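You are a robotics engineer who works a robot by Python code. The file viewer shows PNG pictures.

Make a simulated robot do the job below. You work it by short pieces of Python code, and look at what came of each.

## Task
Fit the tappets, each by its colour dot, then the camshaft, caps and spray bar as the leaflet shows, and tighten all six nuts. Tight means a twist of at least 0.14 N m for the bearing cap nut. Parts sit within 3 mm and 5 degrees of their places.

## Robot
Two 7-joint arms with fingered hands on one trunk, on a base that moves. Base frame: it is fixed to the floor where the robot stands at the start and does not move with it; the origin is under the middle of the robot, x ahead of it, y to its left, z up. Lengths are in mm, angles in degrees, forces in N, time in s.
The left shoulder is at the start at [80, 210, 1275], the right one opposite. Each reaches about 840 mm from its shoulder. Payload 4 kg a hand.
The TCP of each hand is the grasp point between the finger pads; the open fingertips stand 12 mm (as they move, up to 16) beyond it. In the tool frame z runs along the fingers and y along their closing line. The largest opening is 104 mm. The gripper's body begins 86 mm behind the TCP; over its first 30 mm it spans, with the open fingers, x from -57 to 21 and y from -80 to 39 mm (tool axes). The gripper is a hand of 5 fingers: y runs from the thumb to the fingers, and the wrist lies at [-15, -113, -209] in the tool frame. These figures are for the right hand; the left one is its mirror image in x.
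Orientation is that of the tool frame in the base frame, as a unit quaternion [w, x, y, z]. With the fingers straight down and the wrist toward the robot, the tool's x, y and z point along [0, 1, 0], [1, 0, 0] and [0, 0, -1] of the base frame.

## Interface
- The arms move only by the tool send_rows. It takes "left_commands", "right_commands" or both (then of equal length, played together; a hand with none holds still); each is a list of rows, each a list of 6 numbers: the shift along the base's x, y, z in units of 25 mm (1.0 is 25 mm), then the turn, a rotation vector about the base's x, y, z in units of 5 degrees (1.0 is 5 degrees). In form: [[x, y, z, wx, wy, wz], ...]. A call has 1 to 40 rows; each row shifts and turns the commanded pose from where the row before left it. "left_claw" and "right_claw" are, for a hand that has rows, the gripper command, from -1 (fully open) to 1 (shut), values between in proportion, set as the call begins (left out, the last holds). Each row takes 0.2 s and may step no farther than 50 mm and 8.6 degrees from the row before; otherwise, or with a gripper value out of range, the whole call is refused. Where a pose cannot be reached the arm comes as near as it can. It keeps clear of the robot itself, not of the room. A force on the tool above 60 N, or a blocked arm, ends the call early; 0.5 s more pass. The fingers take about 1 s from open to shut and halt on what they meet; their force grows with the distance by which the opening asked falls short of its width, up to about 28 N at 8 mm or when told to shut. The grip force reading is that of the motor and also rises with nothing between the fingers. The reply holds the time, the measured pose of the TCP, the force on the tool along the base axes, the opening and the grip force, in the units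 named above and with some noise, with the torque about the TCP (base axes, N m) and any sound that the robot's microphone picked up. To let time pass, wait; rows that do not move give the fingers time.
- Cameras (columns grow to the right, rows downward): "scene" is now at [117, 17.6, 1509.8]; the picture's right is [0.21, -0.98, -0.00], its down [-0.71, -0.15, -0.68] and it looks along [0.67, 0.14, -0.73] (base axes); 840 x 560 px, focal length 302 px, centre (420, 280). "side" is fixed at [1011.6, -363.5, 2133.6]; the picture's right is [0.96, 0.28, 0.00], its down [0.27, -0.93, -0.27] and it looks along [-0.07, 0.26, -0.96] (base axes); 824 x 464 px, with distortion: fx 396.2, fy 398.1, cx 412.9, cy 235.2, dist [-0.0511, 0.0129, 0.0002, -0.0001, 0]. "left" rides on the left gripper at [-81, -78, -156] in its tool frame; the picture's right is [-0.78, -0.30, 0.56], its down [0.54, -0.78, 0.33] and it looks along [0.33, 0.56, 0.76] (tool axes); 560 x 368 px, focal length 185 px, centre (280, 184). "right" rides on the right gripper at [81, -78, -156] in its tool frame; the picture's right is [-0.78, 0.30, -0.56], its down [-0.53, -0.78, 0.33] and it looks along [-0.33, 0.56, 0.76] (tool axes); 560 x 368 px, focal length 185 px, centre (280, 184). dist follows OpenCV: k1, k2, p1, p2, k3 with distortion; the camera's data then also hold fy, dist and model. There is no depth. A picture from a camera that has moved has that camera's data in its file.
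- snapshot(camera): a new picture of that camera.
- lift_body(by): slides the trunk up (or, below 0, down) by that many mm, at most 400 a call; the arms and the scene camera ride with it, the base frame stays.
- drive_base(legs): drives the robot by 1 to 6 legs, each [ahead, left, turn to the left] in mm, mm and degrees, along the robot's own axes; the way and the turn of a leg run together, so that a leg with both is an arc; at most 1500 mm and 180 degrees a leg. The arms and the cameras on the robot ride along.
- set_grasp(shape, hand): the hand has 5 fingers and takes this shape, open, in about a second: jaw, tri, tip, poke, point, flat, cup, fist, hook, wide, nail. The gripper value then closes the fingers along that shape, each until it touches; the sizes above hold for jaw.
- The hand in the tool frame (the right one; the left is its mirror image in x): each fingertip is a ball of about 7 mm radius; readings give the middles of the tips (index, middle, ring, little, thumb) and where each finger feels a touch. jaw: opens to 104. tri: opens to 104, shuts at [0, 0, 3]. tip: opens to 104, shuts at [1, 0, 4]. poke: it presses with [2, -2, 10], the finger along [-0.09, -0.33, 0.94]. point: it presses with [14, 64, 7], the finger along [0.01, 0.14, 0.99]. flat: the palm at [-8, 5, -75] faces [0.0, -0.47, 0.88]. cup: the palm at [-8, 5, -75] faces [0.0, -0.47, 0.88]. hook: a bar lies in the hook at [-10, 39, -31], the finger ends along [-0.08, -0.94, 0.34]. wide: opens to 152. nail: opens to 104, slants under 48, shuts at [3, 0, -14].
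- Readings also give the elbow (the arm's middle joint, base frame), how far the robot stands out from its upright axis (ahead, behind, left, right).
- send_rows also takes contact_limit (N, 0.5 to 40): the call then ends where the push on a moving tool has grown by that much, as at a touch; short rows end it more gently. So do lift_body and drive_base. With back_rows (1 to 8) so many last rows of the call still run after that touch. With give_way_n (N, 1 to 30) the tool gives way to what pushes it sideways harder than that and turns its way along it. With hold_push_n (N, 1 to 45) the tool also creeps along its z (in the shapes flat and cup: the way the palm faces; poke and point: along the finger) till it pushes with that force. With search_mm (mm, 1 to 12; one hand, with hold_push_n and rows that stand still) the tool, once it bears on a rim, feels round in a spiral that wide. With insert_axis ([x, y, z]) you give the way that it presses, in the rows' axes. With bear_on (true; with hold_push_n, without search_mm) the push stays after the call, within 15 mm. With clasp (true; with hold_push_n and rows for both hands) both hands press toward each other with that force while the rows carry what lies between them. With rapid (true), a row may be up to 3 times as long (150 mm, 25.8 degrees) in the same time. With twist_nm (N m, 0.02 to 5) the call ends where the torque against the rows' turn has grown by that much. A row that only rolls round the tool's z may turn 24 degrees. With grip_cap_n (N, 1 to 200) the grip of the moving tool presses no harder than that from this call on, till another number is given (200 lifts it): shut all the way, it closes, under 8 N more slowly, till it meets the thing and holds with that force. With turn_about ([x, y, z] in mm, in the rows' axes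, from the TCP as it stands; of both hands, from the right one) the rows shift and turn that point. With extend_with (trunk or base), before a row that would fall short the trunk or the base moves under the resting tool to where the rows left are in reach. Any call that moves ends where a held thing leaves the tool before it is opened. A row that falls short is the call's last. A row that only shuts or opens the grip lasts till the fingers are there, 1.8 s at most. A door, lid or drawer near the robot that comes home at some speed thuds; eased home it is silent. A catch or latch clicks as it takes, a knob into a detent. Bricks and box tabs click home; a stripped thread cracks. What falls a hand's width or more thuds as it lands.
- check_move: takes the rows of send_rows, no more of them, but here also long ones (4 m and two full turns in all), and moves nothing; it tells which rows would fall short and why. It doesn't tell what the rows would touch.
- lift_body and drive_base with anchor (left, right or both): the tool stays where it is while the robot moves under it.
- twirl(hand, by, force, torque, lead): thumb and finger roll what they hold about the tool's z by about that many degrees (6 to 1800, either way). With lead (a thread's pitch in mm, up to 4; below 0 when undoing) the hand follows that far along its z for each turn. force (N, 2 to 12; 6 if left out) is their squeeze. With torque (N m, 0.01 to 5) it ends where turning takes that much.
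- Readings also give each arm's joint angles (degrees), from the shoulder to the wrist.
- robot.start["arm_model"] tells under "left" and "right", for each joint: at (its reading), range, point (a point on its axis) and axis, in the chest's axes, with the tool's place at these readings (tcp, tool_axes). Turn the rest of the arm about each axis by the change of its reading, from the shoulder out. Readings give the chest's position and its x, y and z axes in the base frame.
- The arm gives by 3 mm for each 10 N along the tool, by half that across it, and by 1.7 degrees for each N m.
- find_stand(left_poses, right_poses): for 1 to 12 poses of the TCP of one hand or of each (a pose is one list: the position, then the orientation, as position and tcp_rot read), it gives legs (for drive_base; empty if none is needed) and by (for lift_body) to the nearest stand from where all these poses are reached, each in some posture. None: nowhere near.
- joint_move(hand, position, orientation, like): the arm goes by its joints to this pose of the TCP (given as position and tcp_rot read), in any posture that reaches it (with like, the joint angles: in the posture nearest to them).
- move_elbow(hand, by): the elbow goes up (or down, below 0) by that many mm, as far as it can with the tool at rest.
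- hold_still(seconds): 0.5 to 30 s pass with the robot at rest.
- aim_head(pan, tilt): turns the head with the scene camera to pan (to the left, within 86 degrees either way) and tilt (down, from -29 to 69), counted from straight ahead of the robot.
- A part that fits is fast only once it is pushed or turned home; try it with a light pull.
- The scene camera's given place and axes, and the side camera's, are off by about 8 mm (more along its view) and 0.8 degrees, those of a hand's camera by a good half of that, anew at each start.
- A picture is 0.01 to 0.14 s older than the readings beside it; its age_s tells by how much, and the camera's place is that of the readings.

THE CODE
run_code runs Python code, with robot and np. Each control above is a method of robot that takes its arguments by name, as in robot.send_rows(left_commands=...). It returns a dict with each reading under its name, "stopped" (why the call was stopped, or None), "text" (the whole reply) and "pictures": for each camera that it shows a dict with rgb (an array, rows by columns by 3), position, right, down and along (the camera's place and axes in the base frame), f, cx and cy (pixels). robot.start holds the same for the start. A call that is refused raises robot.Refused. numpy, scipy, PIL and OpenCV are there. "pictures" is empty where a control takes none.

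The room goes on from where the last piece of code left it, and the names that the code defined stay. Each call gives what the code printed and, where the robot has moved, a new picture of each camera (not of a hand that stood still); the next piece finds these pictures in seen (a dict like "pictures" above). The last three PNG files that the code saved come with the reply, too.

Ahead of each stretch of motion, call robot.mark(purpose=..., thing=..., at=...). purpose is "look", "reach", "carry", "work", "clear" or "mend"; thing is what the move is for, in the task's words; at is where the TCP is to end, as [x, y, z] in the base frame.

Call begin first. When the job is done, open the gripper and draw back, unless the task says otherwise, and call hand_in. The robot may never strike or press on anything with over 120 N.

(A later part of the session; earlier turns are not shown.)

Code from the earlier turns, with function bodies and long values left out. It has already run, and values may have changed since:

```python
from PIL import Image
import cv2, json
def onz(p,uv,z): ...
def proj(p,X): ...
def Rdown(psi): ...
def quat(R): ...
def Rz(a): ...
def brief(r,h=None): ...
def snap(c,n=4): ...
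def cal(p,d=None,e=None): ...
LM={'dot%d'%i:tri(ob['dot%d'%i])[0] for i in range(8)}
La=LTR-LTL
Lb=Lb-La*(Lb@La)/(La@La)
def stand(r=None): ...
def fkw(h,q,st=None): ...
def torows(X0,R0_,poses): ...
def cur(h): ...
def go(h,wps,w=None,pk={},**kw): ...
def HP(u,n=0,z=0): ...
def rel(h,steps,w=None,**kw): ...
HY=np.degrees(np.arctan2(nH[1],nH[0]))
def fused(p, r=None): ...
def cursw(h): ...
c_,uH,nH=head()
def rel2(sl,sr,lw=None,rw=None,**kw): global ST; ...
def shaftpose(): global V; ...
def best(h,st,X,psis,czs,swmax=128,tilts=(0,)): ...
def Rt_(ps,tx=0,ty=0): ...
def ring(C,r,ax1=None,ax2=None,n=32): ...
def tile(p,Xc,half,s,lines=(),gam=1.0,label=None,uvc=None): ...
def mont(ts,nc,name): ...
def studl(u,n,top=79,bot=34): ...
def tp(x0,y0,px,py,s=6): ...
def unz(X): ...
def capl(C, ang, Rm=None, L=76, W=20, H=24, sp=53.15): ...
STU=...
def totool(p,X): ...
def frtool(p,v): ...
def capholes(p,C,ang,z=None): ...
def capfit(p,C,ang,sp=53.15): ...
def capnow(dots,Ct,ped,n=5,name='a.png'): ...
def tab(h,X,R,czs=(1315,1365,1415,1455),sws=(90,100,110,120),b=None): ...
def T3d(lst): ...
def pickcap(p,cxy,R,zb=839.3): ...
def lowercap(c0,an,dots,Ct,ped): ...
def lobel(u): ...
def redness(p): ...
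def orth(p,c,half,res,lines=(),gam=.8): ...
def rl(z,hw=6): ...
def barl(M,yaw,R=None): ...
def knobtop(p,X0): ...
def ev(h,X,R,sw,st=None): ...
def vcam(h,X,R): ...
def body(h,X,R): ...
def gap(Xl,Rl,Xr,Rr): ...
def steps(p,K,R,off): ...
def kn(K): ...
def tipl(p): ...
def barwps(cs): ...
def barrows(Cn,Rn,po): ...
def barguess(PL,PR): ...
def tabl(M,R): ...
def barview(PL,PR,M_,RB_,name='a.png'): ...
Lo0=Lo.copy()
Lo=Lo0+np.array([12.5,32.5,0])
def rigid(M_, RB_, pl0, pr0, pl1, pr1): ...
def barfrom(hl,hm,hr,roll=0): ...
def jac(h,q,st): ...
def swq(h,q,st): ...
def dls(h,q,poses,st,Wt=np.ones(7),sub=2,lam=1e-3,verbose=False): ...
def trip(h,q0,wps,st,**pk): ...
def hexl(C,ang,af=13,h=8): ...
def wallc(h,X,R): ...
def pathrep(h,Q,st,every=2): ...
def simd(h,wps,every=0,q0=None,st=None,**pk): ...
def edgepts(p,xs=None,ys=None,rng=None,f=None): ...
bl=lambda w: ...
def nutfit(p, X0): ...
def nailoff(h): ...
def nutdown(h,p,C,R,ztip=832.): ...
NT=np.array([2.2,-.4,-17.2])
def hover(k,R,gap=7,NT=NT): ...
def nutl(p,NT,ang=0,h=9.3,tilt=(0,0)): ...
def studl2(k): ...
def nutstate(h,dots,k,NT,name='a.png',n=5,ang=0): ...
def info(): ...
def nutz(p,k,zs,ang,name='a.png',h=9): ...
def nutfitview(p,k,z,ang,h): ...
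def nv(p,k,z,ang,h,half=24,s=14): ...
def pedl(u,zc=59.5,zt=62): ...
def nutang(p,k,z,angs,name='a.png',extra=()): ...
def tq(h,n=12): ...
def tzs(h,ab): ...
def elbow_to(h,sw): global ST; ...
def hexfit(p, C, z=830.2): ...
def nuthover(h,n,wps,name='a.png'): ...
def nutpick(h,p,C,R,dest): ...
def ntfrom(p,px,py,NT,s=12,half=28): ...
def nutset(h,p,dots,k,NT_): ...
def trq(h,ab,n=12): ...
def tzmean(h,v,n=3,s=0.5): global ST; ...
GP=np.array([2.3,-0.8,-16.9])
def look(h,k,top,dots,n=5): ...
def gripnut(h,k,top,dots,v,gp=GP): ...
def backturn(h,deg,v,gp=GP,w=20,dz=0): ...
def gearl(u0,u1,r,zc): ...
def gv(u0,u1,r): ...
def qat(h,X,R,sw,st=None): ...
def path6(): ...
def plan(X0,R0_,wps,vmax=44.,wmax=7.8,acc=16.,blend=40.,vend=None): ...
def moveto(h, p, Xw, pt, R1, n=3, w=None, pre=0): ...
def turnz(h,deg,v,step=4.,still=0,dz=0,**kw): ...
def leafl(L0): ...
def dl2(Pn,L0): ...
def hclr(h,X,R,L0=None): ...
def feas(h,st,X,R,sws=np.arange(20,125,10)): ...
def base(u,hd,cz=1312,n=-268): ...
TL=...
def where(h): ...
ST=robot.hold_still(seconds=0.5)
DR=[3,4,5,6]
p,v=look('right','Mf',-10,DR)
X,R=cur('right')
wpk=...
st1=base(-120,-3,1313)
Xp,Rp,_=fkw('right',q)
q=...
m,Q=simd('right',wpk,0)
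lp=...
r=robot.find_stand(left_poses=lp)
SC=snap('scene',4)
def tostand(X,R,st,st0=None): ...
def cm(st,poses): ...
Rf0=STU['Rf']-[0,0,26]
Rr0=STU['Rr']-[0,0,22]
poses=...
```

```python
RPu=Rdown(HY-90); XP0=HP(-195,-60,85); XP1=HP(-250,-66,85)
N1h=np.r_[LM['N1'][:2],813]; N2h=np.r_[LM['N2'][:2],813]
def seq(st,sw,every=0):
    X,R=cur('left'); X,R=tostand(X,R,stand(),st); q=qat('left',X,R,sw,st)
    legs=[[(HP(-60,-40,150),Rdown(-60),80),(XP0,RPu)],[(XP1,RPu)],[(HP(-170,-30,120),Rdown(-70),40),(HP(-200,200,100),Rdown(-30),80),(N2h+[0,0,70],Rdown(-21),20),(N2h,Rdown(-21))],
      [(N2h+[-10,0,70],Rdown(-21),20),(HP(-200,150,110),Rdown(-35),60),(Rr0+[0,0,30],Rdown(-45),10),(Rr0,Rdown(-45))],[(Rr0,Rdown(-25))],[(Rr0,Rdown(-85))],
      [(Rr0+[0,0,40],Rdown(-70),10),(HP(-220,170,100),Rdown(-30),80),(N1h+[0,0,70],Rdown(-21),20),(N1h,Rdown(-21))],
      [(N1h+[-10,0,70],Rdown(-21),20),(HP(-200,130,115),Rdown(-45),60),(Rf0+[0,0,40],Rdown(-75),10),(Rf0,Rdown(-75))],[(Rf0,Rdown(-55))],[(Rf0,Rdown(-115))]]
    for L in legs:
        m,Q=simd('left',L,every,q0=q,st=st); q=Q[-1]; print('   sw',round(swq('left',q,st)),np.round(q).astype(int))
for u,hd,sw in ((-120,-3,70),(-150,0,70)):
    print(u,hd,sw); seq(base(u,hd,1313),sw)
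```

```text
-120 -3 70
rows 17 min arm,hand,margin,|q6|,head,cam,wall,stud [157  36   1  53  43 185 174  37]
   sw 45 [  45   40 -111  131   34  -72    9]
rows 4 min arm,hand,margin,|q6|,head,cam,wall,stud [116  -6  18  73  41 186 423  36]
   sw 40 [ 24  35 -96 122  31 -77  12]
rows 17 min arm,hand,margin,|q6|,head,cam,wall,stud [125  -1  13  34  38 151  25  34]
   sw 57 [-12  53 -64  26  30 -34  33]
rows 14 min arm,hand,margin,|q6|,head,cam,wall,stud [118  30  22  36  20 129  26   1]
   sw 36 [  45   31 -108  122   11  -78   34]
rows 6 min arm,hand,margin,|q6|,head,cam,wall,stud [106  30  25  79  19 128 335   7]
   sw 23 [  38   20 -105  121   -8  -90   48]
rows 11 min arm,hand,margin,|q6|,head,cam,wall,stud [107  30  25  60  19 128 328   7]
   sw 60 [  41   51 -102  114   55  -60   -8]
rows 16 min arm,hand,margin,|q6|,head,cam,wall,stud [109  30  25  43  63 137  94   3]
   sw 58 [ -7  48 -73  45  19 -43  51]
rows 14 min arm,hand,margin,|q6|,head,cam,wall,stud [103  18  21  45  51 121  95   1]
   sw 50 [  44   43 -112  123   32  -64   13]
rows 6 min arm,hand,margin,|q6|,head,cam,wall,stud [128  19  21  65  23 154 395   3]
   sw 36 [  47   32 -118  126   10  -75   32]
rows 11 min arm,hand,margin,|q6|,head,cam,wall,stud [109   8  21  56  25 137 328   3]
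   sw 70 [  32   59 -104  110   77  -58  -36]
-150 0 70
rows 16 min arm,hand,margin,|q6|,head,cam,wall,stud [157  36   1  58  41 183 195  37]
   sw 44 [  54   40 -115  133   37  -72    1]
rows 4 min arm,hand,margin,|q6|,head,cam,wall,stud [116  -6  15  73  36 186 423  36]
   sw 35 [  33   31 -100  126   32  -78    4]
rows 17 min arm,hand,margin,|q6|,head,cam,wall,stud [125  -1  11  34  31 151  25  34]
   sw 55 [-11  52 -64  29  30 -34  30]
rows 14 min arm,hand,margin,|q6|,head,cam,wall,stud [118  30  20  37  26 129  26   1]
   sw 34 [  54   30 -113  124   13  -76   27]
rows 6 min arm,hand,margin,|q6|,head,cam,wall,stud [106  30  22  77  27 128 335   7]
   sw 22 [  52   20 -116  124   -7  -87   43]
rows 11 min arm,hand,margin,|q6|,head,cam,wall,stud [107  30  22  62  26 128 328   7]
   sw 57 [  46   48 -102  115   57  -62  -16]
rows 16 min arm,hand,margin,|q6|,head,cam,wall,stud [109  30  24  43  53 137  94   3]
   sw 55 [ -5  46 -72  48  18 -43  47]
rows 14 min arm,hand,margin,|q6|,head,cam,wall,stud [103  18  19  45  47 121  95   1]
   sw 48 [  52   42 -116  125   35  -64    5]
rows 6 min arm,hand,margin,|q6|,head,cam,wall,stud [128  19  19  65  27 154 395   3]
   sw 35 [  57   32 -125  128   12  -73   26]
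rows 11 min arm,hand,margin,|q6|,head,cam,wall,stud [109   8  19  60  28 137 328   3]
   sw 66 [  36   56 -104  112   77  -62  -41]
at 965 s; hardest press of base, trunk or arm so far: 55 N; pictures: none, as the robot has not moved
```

```python
st=base(-130,-2,1313); X,R=cur('left'); X,R=tostand(X,R,stand(),st); print(np.round(X),cursw('left'))
for sw0 in (23,45):
    q=qat('left',X,R,sw0,st); print(sw0,np.round(q))
    m,Q=simd('left',[(HP(-60,-40,130),Rdown(-65),80),(XP0,RPu)],3,q0=q,st=st)
def seq2(st,sw,every=0):
    q=qat('left',XP0,RPu,sw,st)
    legs=[[(XP1,RPu)],[(HP(-170,-30,120),Rdown(-70),40),(HP(-200,200,100),Rdown(-30),80),(N2h+[0,0,70],Rdown(-21),20),(N2h,Rdown(-21))],
      [(N2h+[-10,0,70],Rdown(-21),20),(HP(-200,150,110),Rdown(-35),60),(Rr0+[0,0,30],Rdown(-55),10),(Rr0,Rdown(-55))],[(Rr0,Rdown(-35))],[(Rr0,Rdown(-105))],
      [(Rr0+[0,0,40],Rdown(-70),10),(HP(-220,170,100),Rdown(-30),80),(N1h+[0,0,70],Rdown(-21),20),(N1h,Rdown(-21))],
      [(N1h+[-10,0,70],Rdown(-21),20),(HP(-200,130,115),Rdown(-45),60),(Rf0+[0,0,40],Rdown(-75),10),(Rf0,Rdown(-75))],[(Rf0,Rdown(-55))],[(Rf0,Rdown(-115))]]
    for L in legs:
        m,Q=simd('left',L,every,q0=q,st=st); q=Q[-1]; print('   sw',round(swq('left',q,st)),np.round(q).astype(int))
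seq2(st,80)
```

```text
[ 851.  567. 1029.] 23.40555515930453
23 [  95.   41.  -36.   87.   61. -102.  -57.]
0 [ 849  557 1029] tilt 0 sw 23 [  95   40  -36   89   61 -103  -57] [356 533  12 103  87 198 218 175]
3 [ 820  454 1030] tilt 0 sw 18 [ 100   28  -40  109   62 -113  -57] [352 461   2 113  75 182 264  89]
6 [ 829  334 1047] tilt 9 sw 10 [ 106   13  -53  129   61 -114  -58] [321 357   1 114  90 194 284 129]
9 [ 835  259 1083] tilt 21 sw -7 [  98   -8  -49  146   48 -114  -65] [219 283   1 114  81 197 302 120]
12 [ 731   98 1020] tilt 0 sw -33 [  49  -35  -49  146   11 -111  -71] [245 130   1 111 160 206 417 110]
15 [732  12 992] tilt 0 sw -39 [ 44 -35 -66 133   1 -99 -65] [165  43  14  99 150 204 423  40]
16 [732   5 990] tilt 0 sw -39 [ 44 -35 -67 131   1 -99 -65] [157  36  16  99 150 200 422  37]
rows 17 min arm,hand,margin,|q6|,head,cam,wall,stud [157  36   1  99  75 181 218  37]
45 [108.  52. -61.  87.  78. -88. -51.]
0 [ 863  544 1029] tilt 0 sw 43 [106  51 -60  89  77 -90 -51] [356 525   1  90 151 195 206 174]
3 [ 836  433 1030] tilt 0 sw 28 [ 106   34  -56  109   69 -106  -53] [356 448   1 106  94 182 252  96]
6 [ 830  332 1047] tilt 9 sw 10 [ 106   13  -53  129   61 -114  -58] [321 354   1 114  90 195 284 131]
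9 [ 835  259 1083] tilt 21 sw -7 [  98   -8  -49  146   48 -114  -65] [219 283   1 114  81 197 302 120]
12 [ 731   98 1020] tilt 0 sw -33 [  49  -35  -49  146   11 -111  -71] [245 130   1 111 160 206 417 110]
15 [732  12 992] tilt 0 sw -39 [ 44 -35 -66 133   1 -99 -65] [165  43  14  99 150 204 423  40]
16 [732   5 990] tilt 0 sw -39 [ 44 -35 -67 131   1 -99 -65] [157  36  16  99 150 200 422  37]
rows 17 min arm,hand,margin,|q6|,head,cam,wall,stud [157  36   1  90  81 182 206  37]
rows 4 min arm,hand,margin,|q6|,head,cam,wall,stud [116  -6  17  54 150 186 423  35]
   sw 76 [  17   66 -109  124   38  -58   38]
rows 17 min arm,hand,margin,|q6|,head,cam,wall,stud [125  -1  12  30 120 151  25  34]
   sw 81 [-10  59 -90  27  48 -30  41]
rows 14 min arm,hand,margin,|q6|,head,cam,wall,stud [123  31  22  32 125 130  26   1]
   sw 75 [  34   63 -115  122   26  -60   52]
rows 6 min arm,hand,margin,|q6|,head,cam,wall,stud [112  33  24  61 106 128 336   7]
   sw 62 [  29   53 -113  123   13  -80   69]
rows 12 min arm,hand,margin,|q6|,head,cam,wall,stud [113  33  20  18 109 128 291   7]
   sw 111 [  24   90 -123  107  103  -25  -36]
rows 18 min arm,hand,margin,|q6|,head,cam,wall,stud [108  31  17  12  91 138  94   1]
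   sw 91 [  -6   61 -105   46   37  -37   68]
rows 14 min arm,hand,margin,|q6|,head,cam,wall,stud [103  18  20  39  94 121  95   1]
   sw 91 [  26   75 -123  124   30  -45   49]
rows 6 min arm,hand,margin,|q6|,head,cam,wall,stud [128  19  20  46 126 154 395   3]
   sw 74 [  27   62 -121  127   16  -67   65]
rows 11 min arm,hand,margin,|q6|,head,cam,wall,stud [100 -17   1   4 128 143 337   3]
   sw 145 [  -4  111 -146  111   54   12   31]
at 965 s; hardest press of base, trunk or arm so far: 55 N; pictures: none, as the robot has not moved
```

```python
seq2(st,67)
q0=np.array(ST['left_joint angles']); q1=qat('left',HP(-150,-55,140),Rdown(-75),68,st); print(np.round(q1))
pathrep('left',[q0+(q1-q0)*f for f in np.linspace(0,1,11)],st,1)
```

```text
rows 4 min arm,hand,margin,|q6|,head,cam,wall,stud [116  -6  17  61 118 186 423  35]
   sw 62 [  21   54 -104  124   36  -65   28]
rows 17 min arm,hand,margin,|q6|,head,cam,wall,stud [125  -1  12  32 105 151  25  34]
   sw 71 [-10  56 -79  27  40 -32  37]
rows 14 min arm,hand,margin,|q6|,head,cam,wall,stud [123  31  22  34  90 130  26   1]
   sw 62 [  39   52 -111  122   25  -65   40]
rows 6 min arm,hand,margin,|q6|,head,cam,wall,stud [112  33  24  66  55 128 336   7]
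   sw 49 [  35   41 -110  123    9  -82   57]
rows 12 min arm,hand,margin,|q6|,head,cam,wall,stud [113  33  24  39  57 128 291   7]
   sw 90 [  31   75 -111  107   89  -41  -33]
rows 18 min arm,hand,margin,|q6|,head,cam,wall,stud [108  31  25  39  85 138  94   1]
   sw 76 [ -5  55 -91  46  29 -40  60]
rows 14 min arm,hand,margin,|q6|,head,cam,wall,stud [103  18  20  42  89 121  95   1]
   sw 75 [  34   62 -118  124   33  -52   33]
rows 6 min arm,hand,margin,|q6|,head,cam,wall,stud [128  19  20  54  86 154 395   3]
   sw 58 [  35   50 -119  127   14  -70   51]
rows 11 min arm,hand,margin,|q6|,head,cam,wall,stud [109   8  21  26  91 137 328   3]
   sw 105 [  21   85 -121  111   96  -29  -35]
[  47.   63. -107.  144.   45.  -68.   26.]
0 [ 850  569 1029] tilt 0 sw 23 [  95   42  -36   87   62 -102  -56] [356 542  12 102  91 202 215 186]
1 [ 896  530 1042] tilt 5 sw 29 [ 90  44 -43  92  60 -98 -48] [356 498  17  98  88 202 175 191]
2 [ 934  480 1053] tilt 9 sw 34 [ 86  46 -50  98  58 -95 -40] [356 447  20  95  86 210 146 204]
3 [ 962  420 1060] tilt 12 sw 39 [ 81  48 -57 104  57 -92 -32] [356 393  23  92  86 226 130 222]
4 [ 976  353 1063] tilt 14 sw 44 [ 76  50 -65 109  55 -88 -24] [356 336  27  88  88 223 131 245]
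5 [ 973  284 1063] tilt 14 sw 49 [ 71  52 -72 115  54 -85 -15] [356 280  30  85  93 204 148 216]
6 [ 954  216 1060] tilt 14 sw 54 [ 66  55 -79 121  52 -82  -7] [314 230  26  82 101 195 181 184]
7 [ 918  154 1055] tilt 13 sw 58 [ 62  57 -86 126  50 -78   1] [270 192  21  78 111 197 229 160]
8 [ 866  104 1050] tilt 10 sw 62 [ 57  59 -93 132  49 -75   9] [238 132  15  75 119 201 290 127]
9 [ 802   68 1046] tilt 6 sw 65 [  52   61 -100  138   47  -72   17] [224  92   9  72 128 215 359  90]
10 [ 730   51 1045] tilt 0 sw 68 [  47   63 -107  144   45  -68   26] [227  91   3  68 140 237 425  89]
rows 11 min arm,hand,margin,|q6|,head,cam,wall,stud [224  91   3  68  86 195 130  89]
at 965 s; hardest press of base, trunk or arm so far: 55 N; pictures: none, as the robot has not moved
```

```python
s0=stand(); dl_=np.array([st[0]-s0[0],st[1]-s0[1],0]); th=st[2]-s0[2]; leg=Rz(-(s0[2]+th/2))@dl_/np.sinc(th/360); print(leg,th)
robot.mark(purpose='reach',thing='bearing cap nut',at=[float(x) for x in XP0])
ST=robot.drive_base(legs=[[float(leg[0]),float(leg[1]),float(th)]],anchor='right'); brief(ST); print(info(),cursw('right'),cursw('left'))
st=stand()
q0=np.array(ST['left_joint angles']); XPa=HP(-180,-50,105); q1=qat('left',XPa,Rdown(-78),66,st); print(np.round(q1))
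Pj=[fkw('left',q0+(q1-q0)*f,st)[:2] for f in (.25,.5,.75,1)]
wpl=[(X_,R_,70) for X_,R_ in Pj[:-1]]+[(XPa,Rdown(-78))]
m,Q=simd('left',wpl,2)
```

```text
[-0.71796302 40.65520456  0.        ] -23.5
left [848.8, 569.1, 1029.2] psi -18.1 z [-0.002, 0.003, -1.0] F [-0.3, -0.1, 0.0] w 28.3 gf 0.1 q [95, 41, -36, 86, 62, -102, -57] elbow [580, 428, 1077]
right [1044.1, -329.5, 1060.3] psi -54.5 z [0.0, 0.0, -1.0] F [-0.6, -0.3, 1.1] w 40.3 gf 0.0 q [55, 87, -96, 93, 50, -86, 94] elbow [733, -438, 1300]
t 968.6 stopped None base [518.2, 34.9, -1.7] cz 1315.8
[] 92.21692422515761 23.386359027186213
[  42.   59. -112.  135.   40.  -63.   22.]
0 [ 853  562 1031] tilt 1 sw 24 [  94   41  -37   88   61 -101  -56] [359 534  13 101  93 200 213 182]
2 [ 898  510 1036] tilt 5 sw 25 [ 88  39 -41  95  57 -99 -49] [359 478  16  99  74 191 177 180]
4 [ 946  440 1040] tilt 10 sw 28 [ 78  40 -47 101  51 -97 -41] [358 410  18  97  54 204 141 203]
6 [ 968  357 1039] tilt 12 sw 29 [ 70  37 -52 107  46 -95 -34] [355 337  20  95  37 208 136 230]
8 [ 972  272 1036] tilt 13 sw 30 [ 61  35 -58 112  41 -94 -28] [346 266  21  94  25 182 150 203]
10 [ 943  192 1029] tilt 12 sw 28 [ 56  30 -64 119  38 -93 -25] [287 207  22  93  22 171 195 165]
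12 [ 900  118 1022] tilt 10 sw 24 [ 52  24 -72 124  33 -93 -22] [231 151  22  93  31 177 253 144]
14 [ 830   70 1016] tilt 6 sw 14 [ 57  13 -84 130  29 -96 -25] [202  88  17  96  72 186 330  73]
16 [ 764   34 1011] tilt 2 sw 14 [  75   13 -114  134   29  -93  -21] [185  57  13  93  76 204 397  46]
18 [ 740   21 1010] tilt 0 sw 15 [  75   15 -119  134   29  -91  -17] [180  52  13  91  66 213 418  45]
rows 19 min arm,hand,margin,|q6|,head,cam,wall,stud [180  52  13  91  22 171 135  44]
at 969 s; hardest press of base, trunk or arm so far: 55 N; pictures: scene, right, left, side
```

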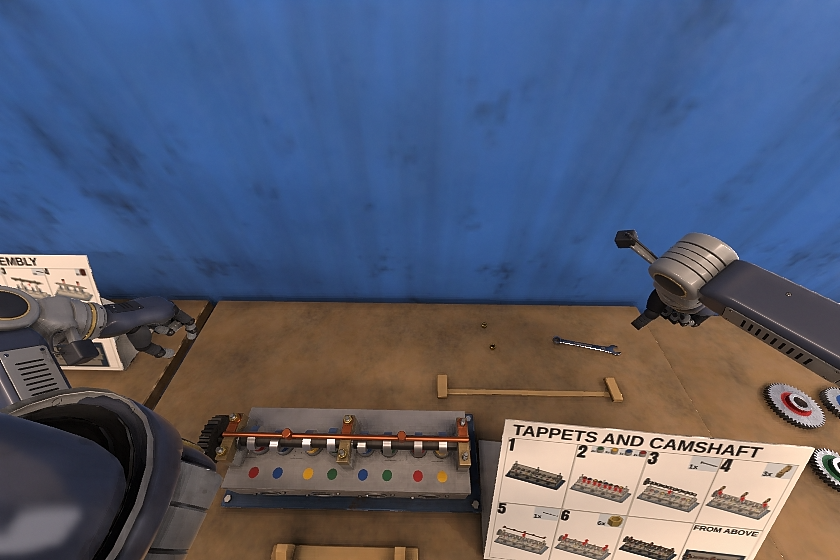

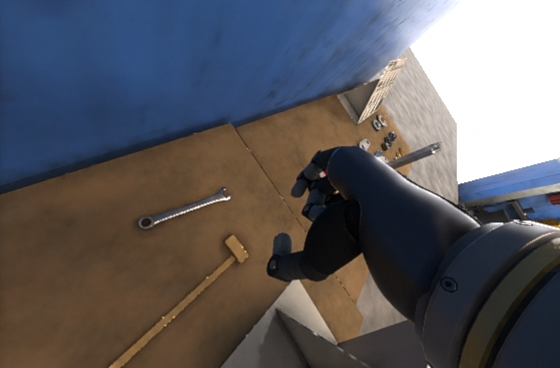

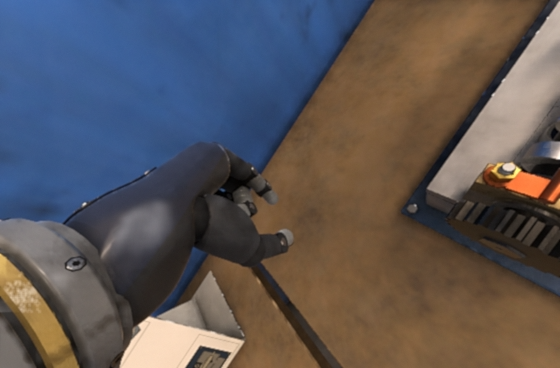

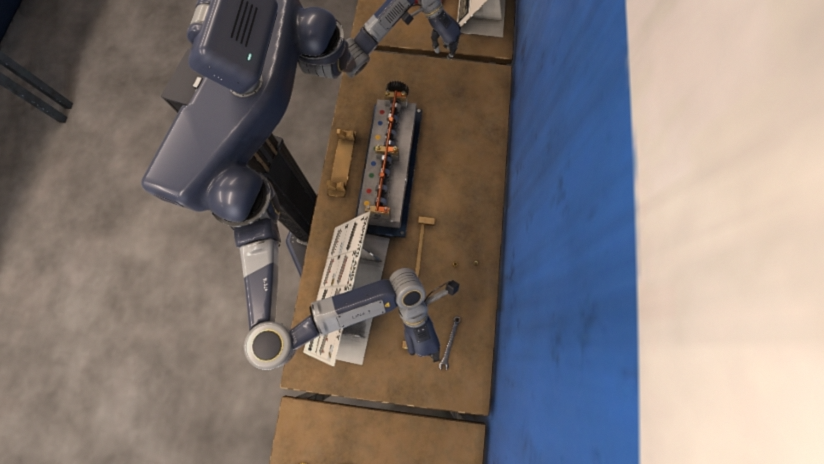

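```python
robot.mark(purpose='mend',thing='leaflet',at=[float(x) for x in XPa])
ST=robot.set_grasp(shape='nail',hand='left')
def jm(h,X,R,q):
    global ST
    ST=robot.joint_move(hand=h,position=[float(x) for x in X],orientation=[float(x) for x in quat(R)],like=[float(x) for x in q]); brief(ST,h); print('sw',round(cursw(h)),info())
qm=q0+(q1-q0)*.5; qm=qm.copy(); Xm,Rm_=fkw('left',qm,st)[:2]; print(np.round(Xm))
jm('left',Xm,Rm_,qm)
if ST['stopped'] is None and cursw('left')>38:
    q0=np.array(ST['left_joint angles']); pathrep('left',[q0+(q1-q0)*f for f in np.linspace(0,1,7)],st,1)
```

```text
[ 982.  276. 1037.]
left [982.6, 275.4, 1037.5] psi -41.5 z [0.059, 0.235, -0.97] F [-0.4, 0.4, 0.5] w 101.7 gf 0.1 q [69, 51, -74, 111, 51, -83, -17] elbow [671, 459, 1118]
t 971.4 stopped None base [518.1, 34.9, -1.7] cz 1314.1
sw 49 []
0 [ 980  276 1039] tilt 14 sw 49 [ 69  51 -74 111  51 -83 -17] [355 269  32  83  86 187 141 212]
1 [ 967  217 1034] tilt 14 sw 53 [ 64  52 -80 115  49 -79 -10] [306 222  32  79  90 176 166 188]
2 [ 942  161 1028] tilt 13 sw 56 [ 60  53 -87 119  48 -76  -4] [262 182  28  76  96 174 203 169]
3 [ 905  111 1022] tilt 11 sw 59 [ 56  55 -93 123  46 -73   3] [224 146  24  73 102 179 250 141]
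4 [ 857   70 1016] tilt 8 sw 62 [ 51  56 -99 127  44 -70   9] [197  94  20  70 106 184 304  82]
5 [ 802   39 1012] tilt 5 sw 64 [  47   58 -105  131   42  -66   15] [182  57  16  66 113 194 364  47]
6 [ 740   22 1010] tilt 0 sw 66 [  42   59 -112  135   40  -63   22] [181  53  12  63 123 213 418  45]
rows 7 min arm,hand,margin,|q6|,head,cam,wall,stud [181  53  12  63  86 174 141  45]
at 971 s; hardest press of base, trunk or arm so far: 55 N; pictures: scene, left, side
```

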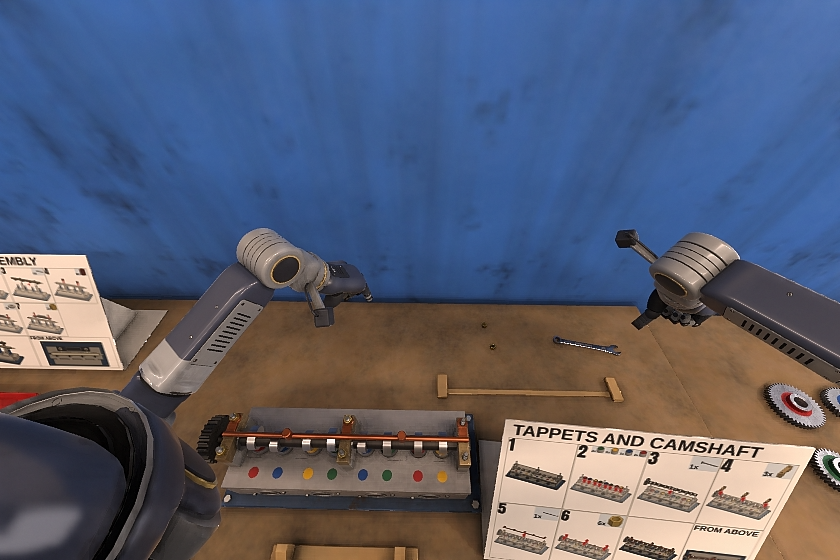

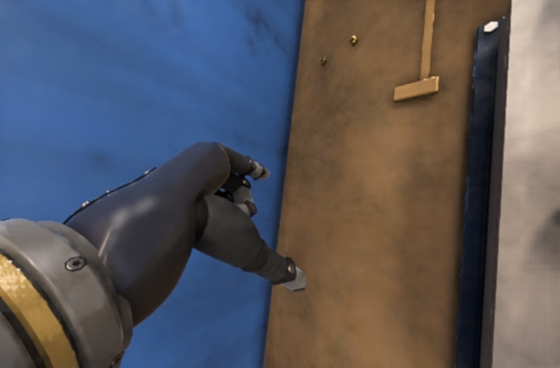

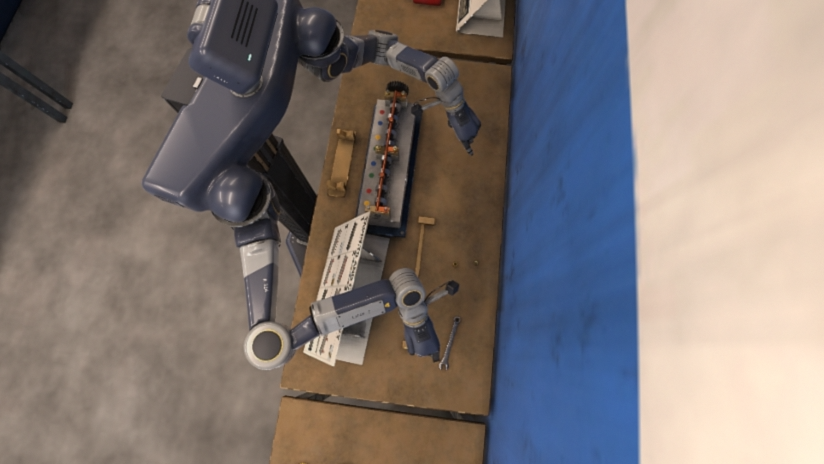

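```python
X,R=cur('left')
wpl=[(np.array([900,110,1030.]),Rdown(-60),90),(XPa,RPu)]
for sw in (60,70,80):
    m,Q=simd('left',wpl,0,q0=qat('left',X,R,sw)); print(sw,swq('left',Q[-1],st),np.round(Q[-1]))
elbow_to('left',72)
m,Q=simd('left',wpl,2)
if m[2]>8 and m[4]>60:
    go('left',wpl,w=10); print(round(cursw('left')),ST['left_fingertips'],info())
    pl=fused(snap('left',5)); print([np.round(proj(cal(pl),LM['dot%d'%i])[0]) for i in range(8)])
    Image.fromarray(tile(pl,None,150,4,leafl(Lo)+studl2('Rf')+studl2('Rr'),.7,uvc=np.array([330,170]))).save('a.png')
```

```text
rows 12 min arm,hand,margin,|q6|,head,cam,wall,stud [179  51  12  74  45 184 144  44]
60 45.41135439006813 [  52.   41. -108.  135.   41.  -75.    2.]
rows 12 min arm,hand,margin,|q6|,head,cam,wall,stud [179  51  12  67  76 184 144  44]
70 54.77466758066321 [  48.   49. -109.  135.   43.  -70.    9.]
rows 12 min arm,hand,margin,|q6|,head,cam,wall,stud [179  51  12  59 110 184 144  44]
80 63.42840096353747 [  45.   57. -111.  135.   44.  -64.   15.]
swivel 72
0 [ 976  267 1037] tilt 13 sw 71 [ 72  69 -89 112  61 -67  -6] [348 262  35  67 174 183 147 205]
2 [ 949  210 1034] tilt 9 sw 69 [ 69  66 -90 116  63 -67  -4] [316 232  31  67 162 182 183 170]
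4 [ 911  141 1031] tilt 3 sw 67 [ 63  63 -92 120  64 -66  -2] [273 188  27  66 142 187 231 151]
6 [ 855   87 1024] tilt 0 sw 64 [ 59  59 -97 125  60 -65   1] [230 120  22  65 123 188 298  98]
8 [ 787   48 1016] tilt 0 sw 61 [  53   55 -104  132   51  -67    6] [196  68  15  67 101 195 369  62]
10 [ 746   24 1011] tilt 0 sw 57 [  47   52 -108  134   44  -68   10] [181  52  13  68  84 207 408  44]
11 [ 740   21 1010] tilt 0 sw 57 [  46   51 -109  134   43  -69   10] [179  51  13  69  82 209 412  45]
rows 12 min arm,hand,margin,|q6|,head,cam,wall,stud [179  51  13  65  82 182 147  44]
left [740.8, 24.3, 1010.1] psi -80.8 z [0.0, -0.004, -1.0] F [0.4, -0.2, -0.7] w 10.2 gf 0.2 q [48, 51, -110, 135, 43, -68, 10] elbow [753, 424, 1127]
t 975.9 stopped None base [518.2, 34.9, -1.7] cz 1313.6
56 [[-2.3, 11.2, -14.1], [8.8, -3.9, -47.1], [25.3, -6.6, -54.9], [36.4, -8.0, -61.7], [-3.4, -13.0, -14.8]] ["left joints allow a turn about the tool's z of: [220.0, -110.0]"]
[array([ 673., 1051.]), array([550., 769.]), array([461., 565.]), array([417., 462.]), array([377., 371.]), array([354., 318.]), array([331., 267.]), array([318., 235.])]
at 976 s; hardest press of base, trunk or arm so far: 55 N; pictures: scene, left, side, a.png
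```

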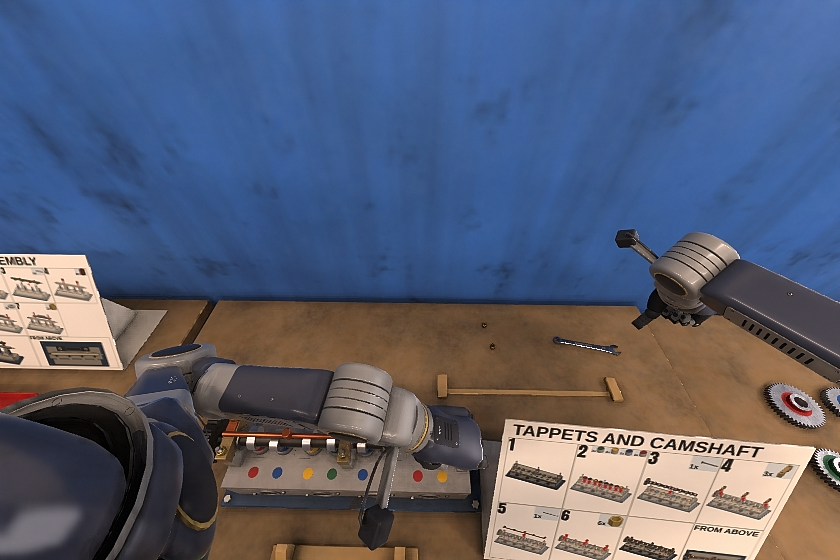

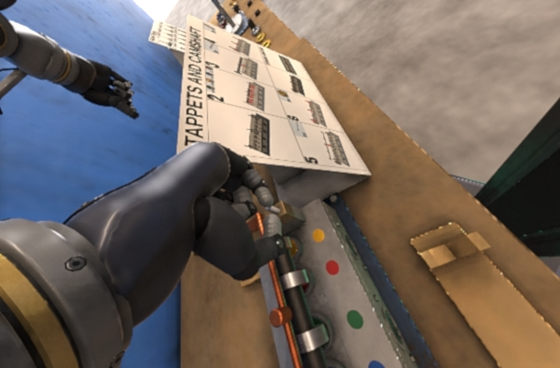

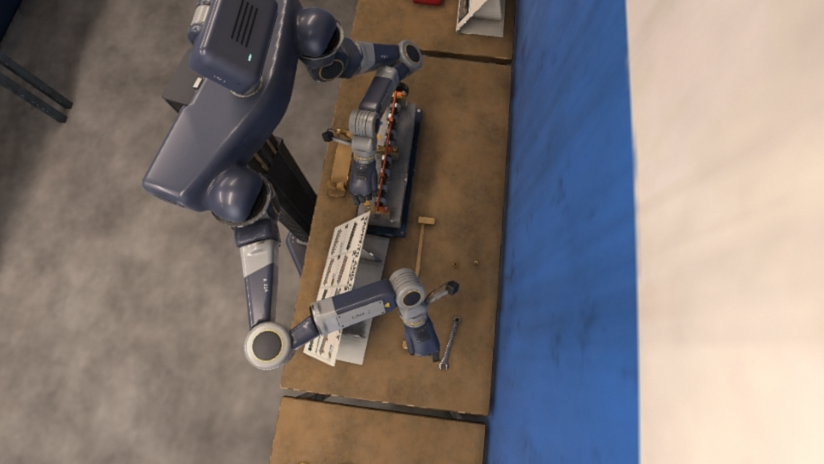

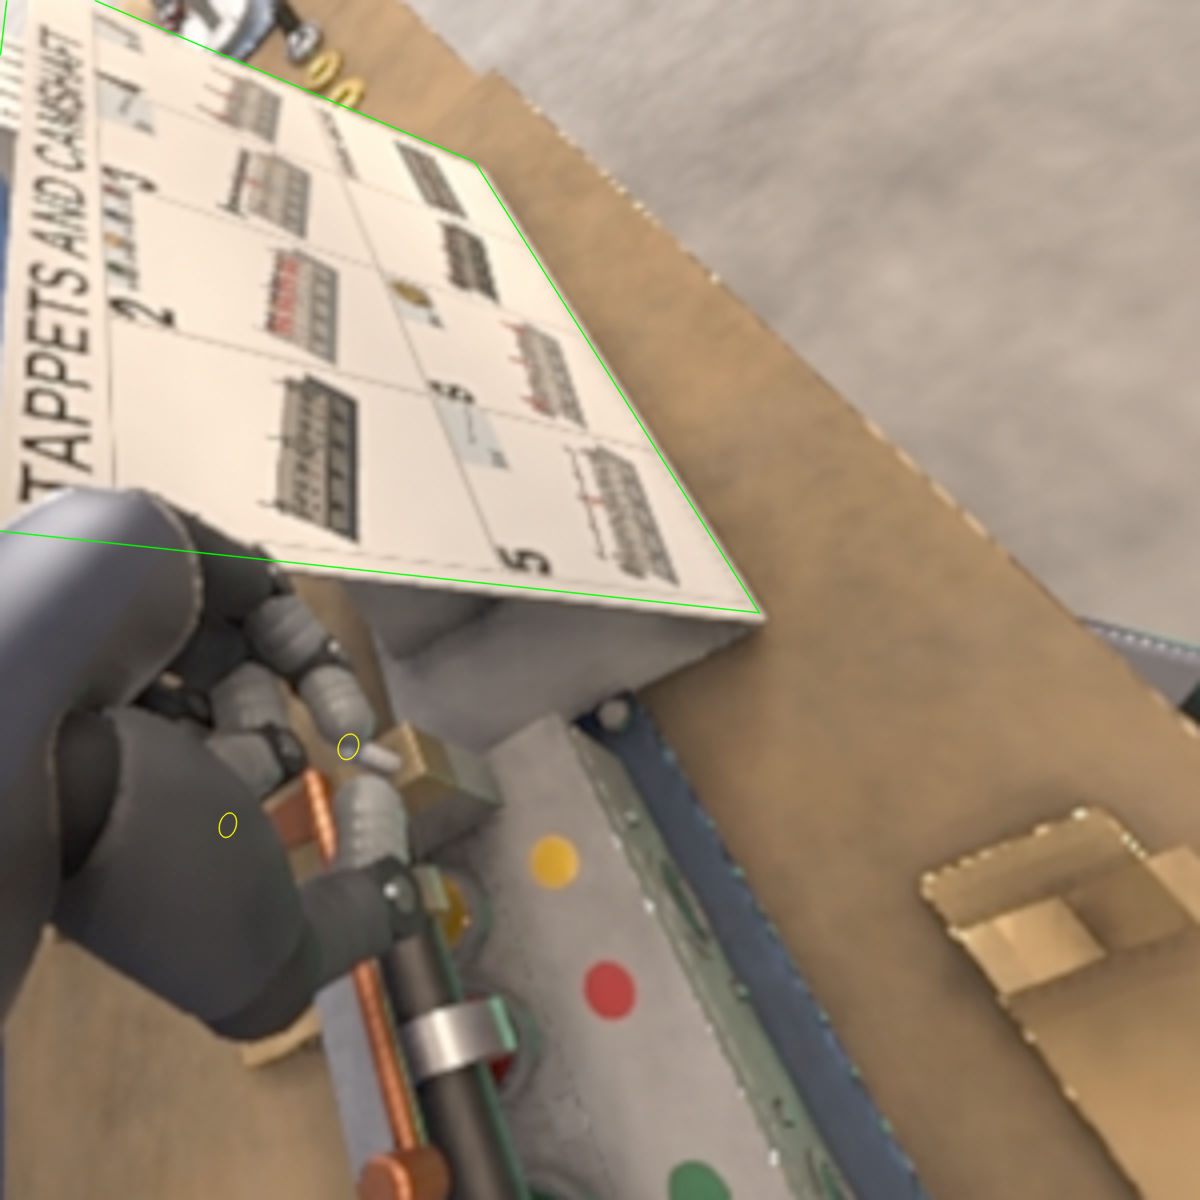

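```python
import inspect
print(cur('left'),XP0,XP1,XPa,Lo,Lo0,La,Lb,GP,NT)
```

```text
(array([ 740.8,   24.3, 1010.1]), array([[ 9.87205284e-01,  1.59454145e-01,  3.19867895e-04],
       [ 1.59454145e-01, -9.87197288e-01, -3.98635364e-03],
       [-3.19867895e-04,  3.98635364e-03, -9.99992003e-01]])) [732.04455919   4.7314879  989.75083376] [734.85707774 -50.52328329 989.75083376] [ 739.53495965   21.12947255 1009.75083376] [647.56657245 -60.39632882 833.10471502] [635.06657245 -92.89632882 833.10471502] [ 3.85207678e+01 -4.19698133e+02 -2.85747947e-01] [152.01070571  13.77536082 259.23502863] [  2.3  -0.8 -16.9] [  2.2  -0.4 -17.2]
at 976 s; hardest press of base, trunk or arm so far: 55 N; pictures: none, as the robot has not moved
```

```python
ps=snap('scene',3); pl=snap('left',3); pd=snap('side',3)
def draw(p,lines,s=2):
    q=cal(p); im=np.array(Image.fromarray(p['rgb']).resize((p['rgb'].shape[1]*s,p['rgb'].shape[0]*s),Image.BICUBIC)); im=np.ascontiguousarray(im)
    for L,col in lines:
        uv=(proj(q,np.array(L))+.5)*s-.5
        cv2.polylines(im,[np.round(uv*16).astype(np.int32)],False,col,1,cv2.LINE_AA,4)
    return im
Ls=[(leafl(Lo)[0],(0,255,0)),(leafl(Lo0)[0],(255,0,0))]
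Image.fromarray(draw(ps,Ls)).save('a.png'); Image.fromarray(draw(pl,[])).save('b.png'); Image.fromarray(draw(pd,Ls)).save('c.png')
print(unz(Lo),unz(Lo0),unz(Lo+Lb),unz(Lo+La))
```

```text
[-245.88 -153.75  -71.65] [-275.98 -171.25  -71.65] [-256.43   -1.48  187.59] [-666.37 -182.38  -71.93]
at 976 s; hardest press of base, trunk or arm so far: 55 N; pictures: a.png, b.png, c.png
```

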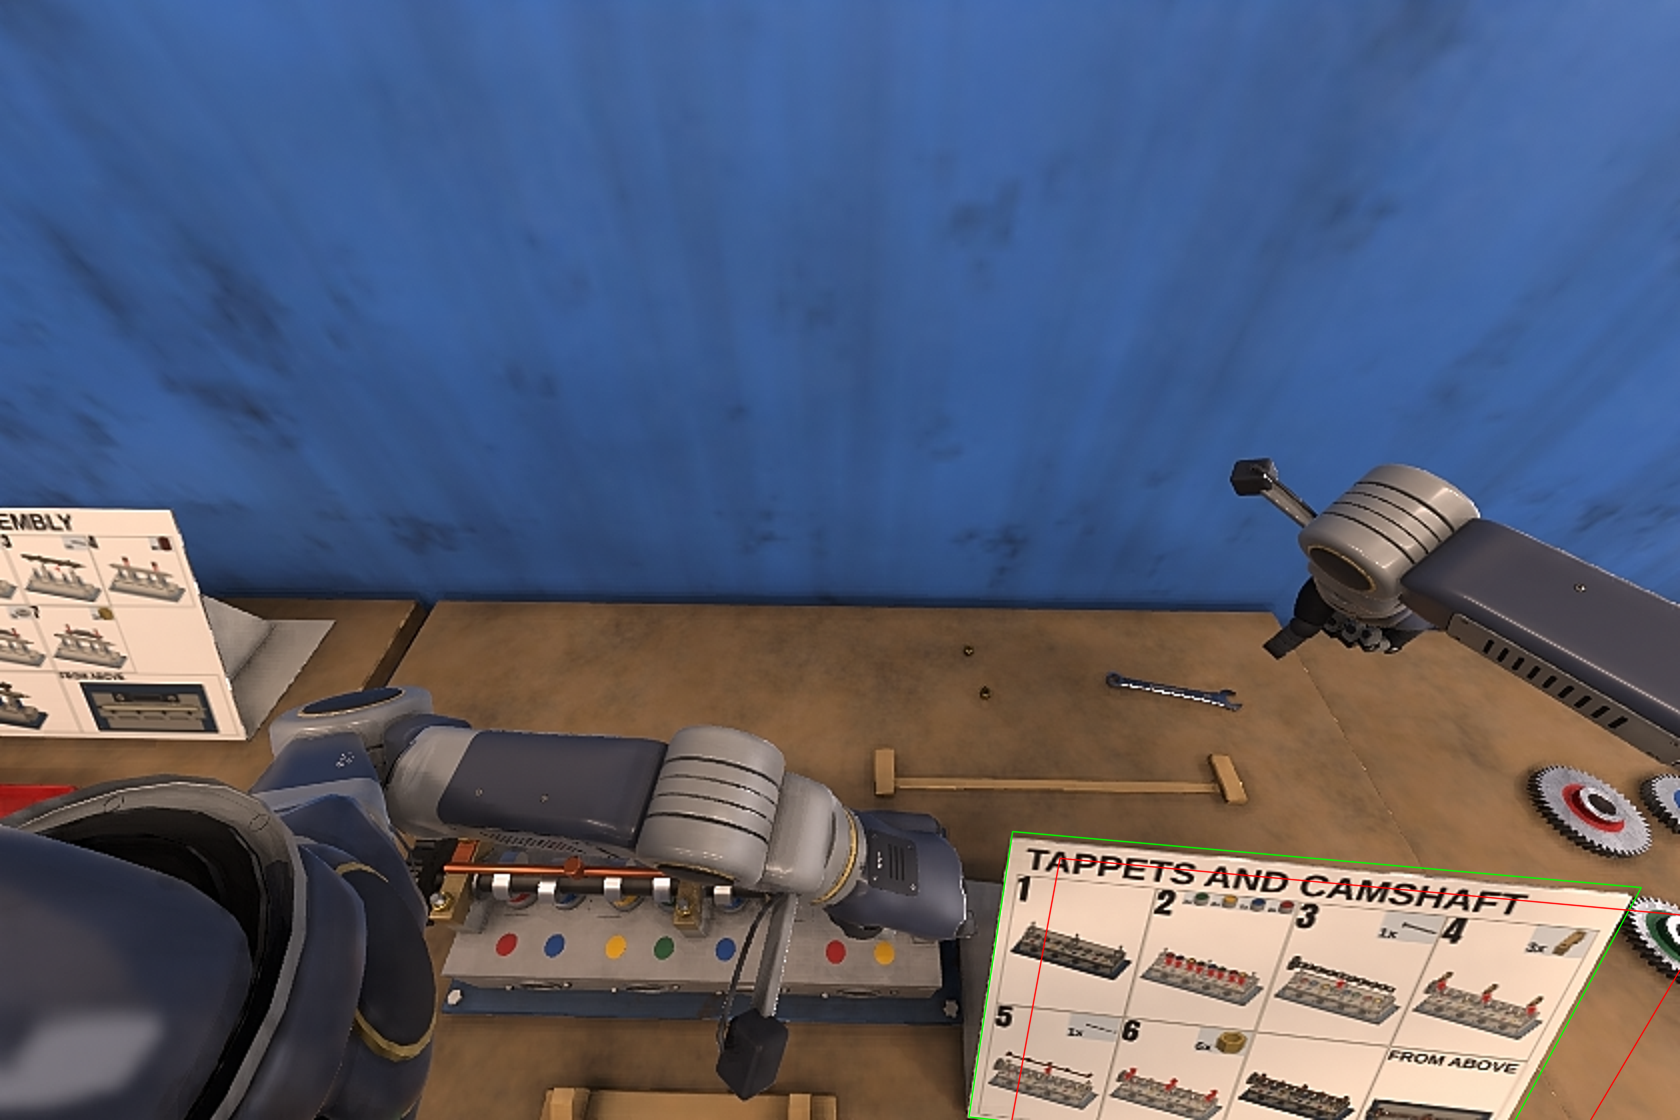

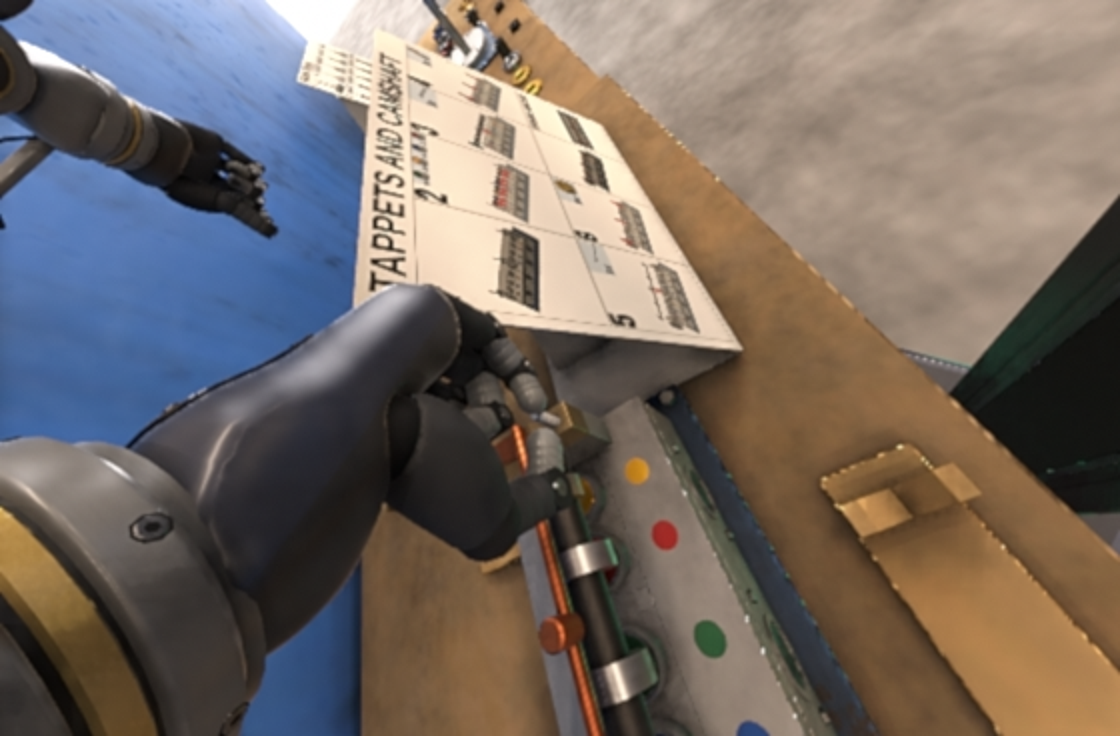

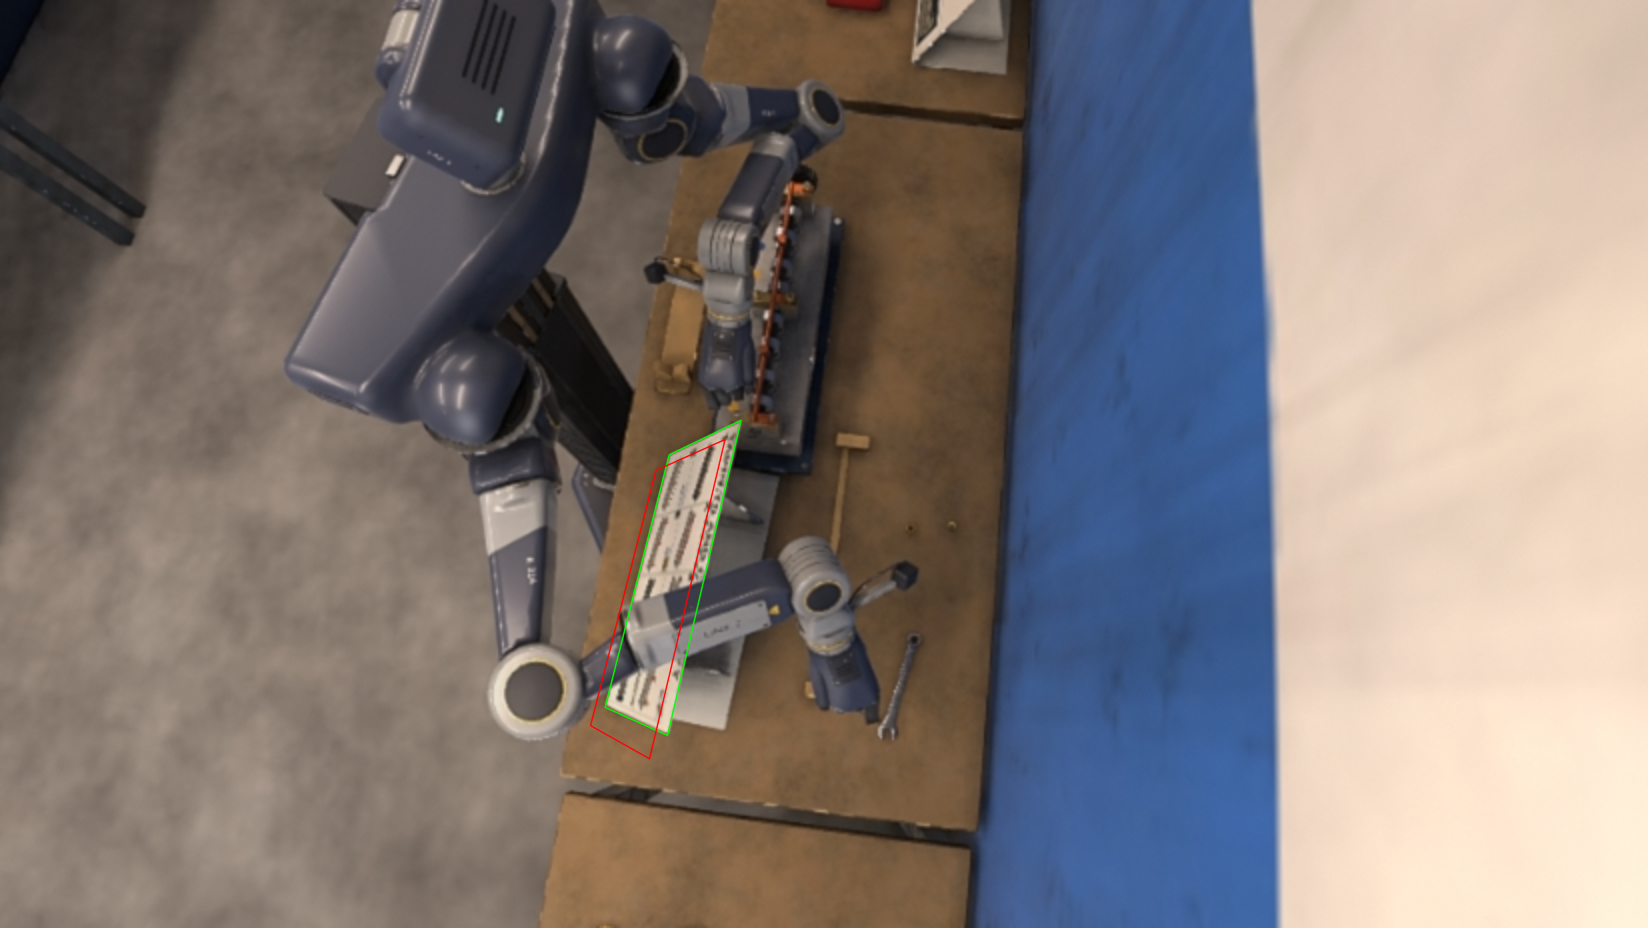

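```python
print(hclr('left',XP0,RPu))
robot.mark(purpose='mend',thing='leaflet',at=[float(x) for x in XP1])
X,R=cur('left'); d=XP0-X
rel('left',[d*.3,d*.4,d*.3]); brief(ST,'left')
d=-uH*22
rel('left',[d/5]*5,contact_limit=2.5); brief(ST,'left'); print(unz(cur('left')[0]),ST.get('left_touch'),info())
```

```text
(10, np.int64(8))
left [729.0, 2.2, 989.8] psi -80.7 z [-0.002, -0.002, -1.0] F [0.3, 0.8, -1.2] w 10.2 gf 0.1 q [43, 46, -113, 132, 35, -68, 13] elbow [755, 404, 1110]
t 976.9 stopped None base [518.2, 34.9, -1.7] cz 1313.6
left [732.1, -21.2, 988.3] psi -80.7 z [-0.002, -0.002, -1.0] F [0.0, 0.8, 0.0] w 10.2 gf 0.0 q [36, 43, -108, 128, 34, -70, 14] elbow [763, 376, 1096]
t 978.4 stopped None base [518.1, 34.9, -1.7] cz 1313.6
[-220.61  -64.06   83.55] None ["left joints allow a turn about the tool's z of: [220.0, -100.0]"]
at 978 s; hardest press of base, trunk or arm so far: 55 N; pictures: scene, left, side
```

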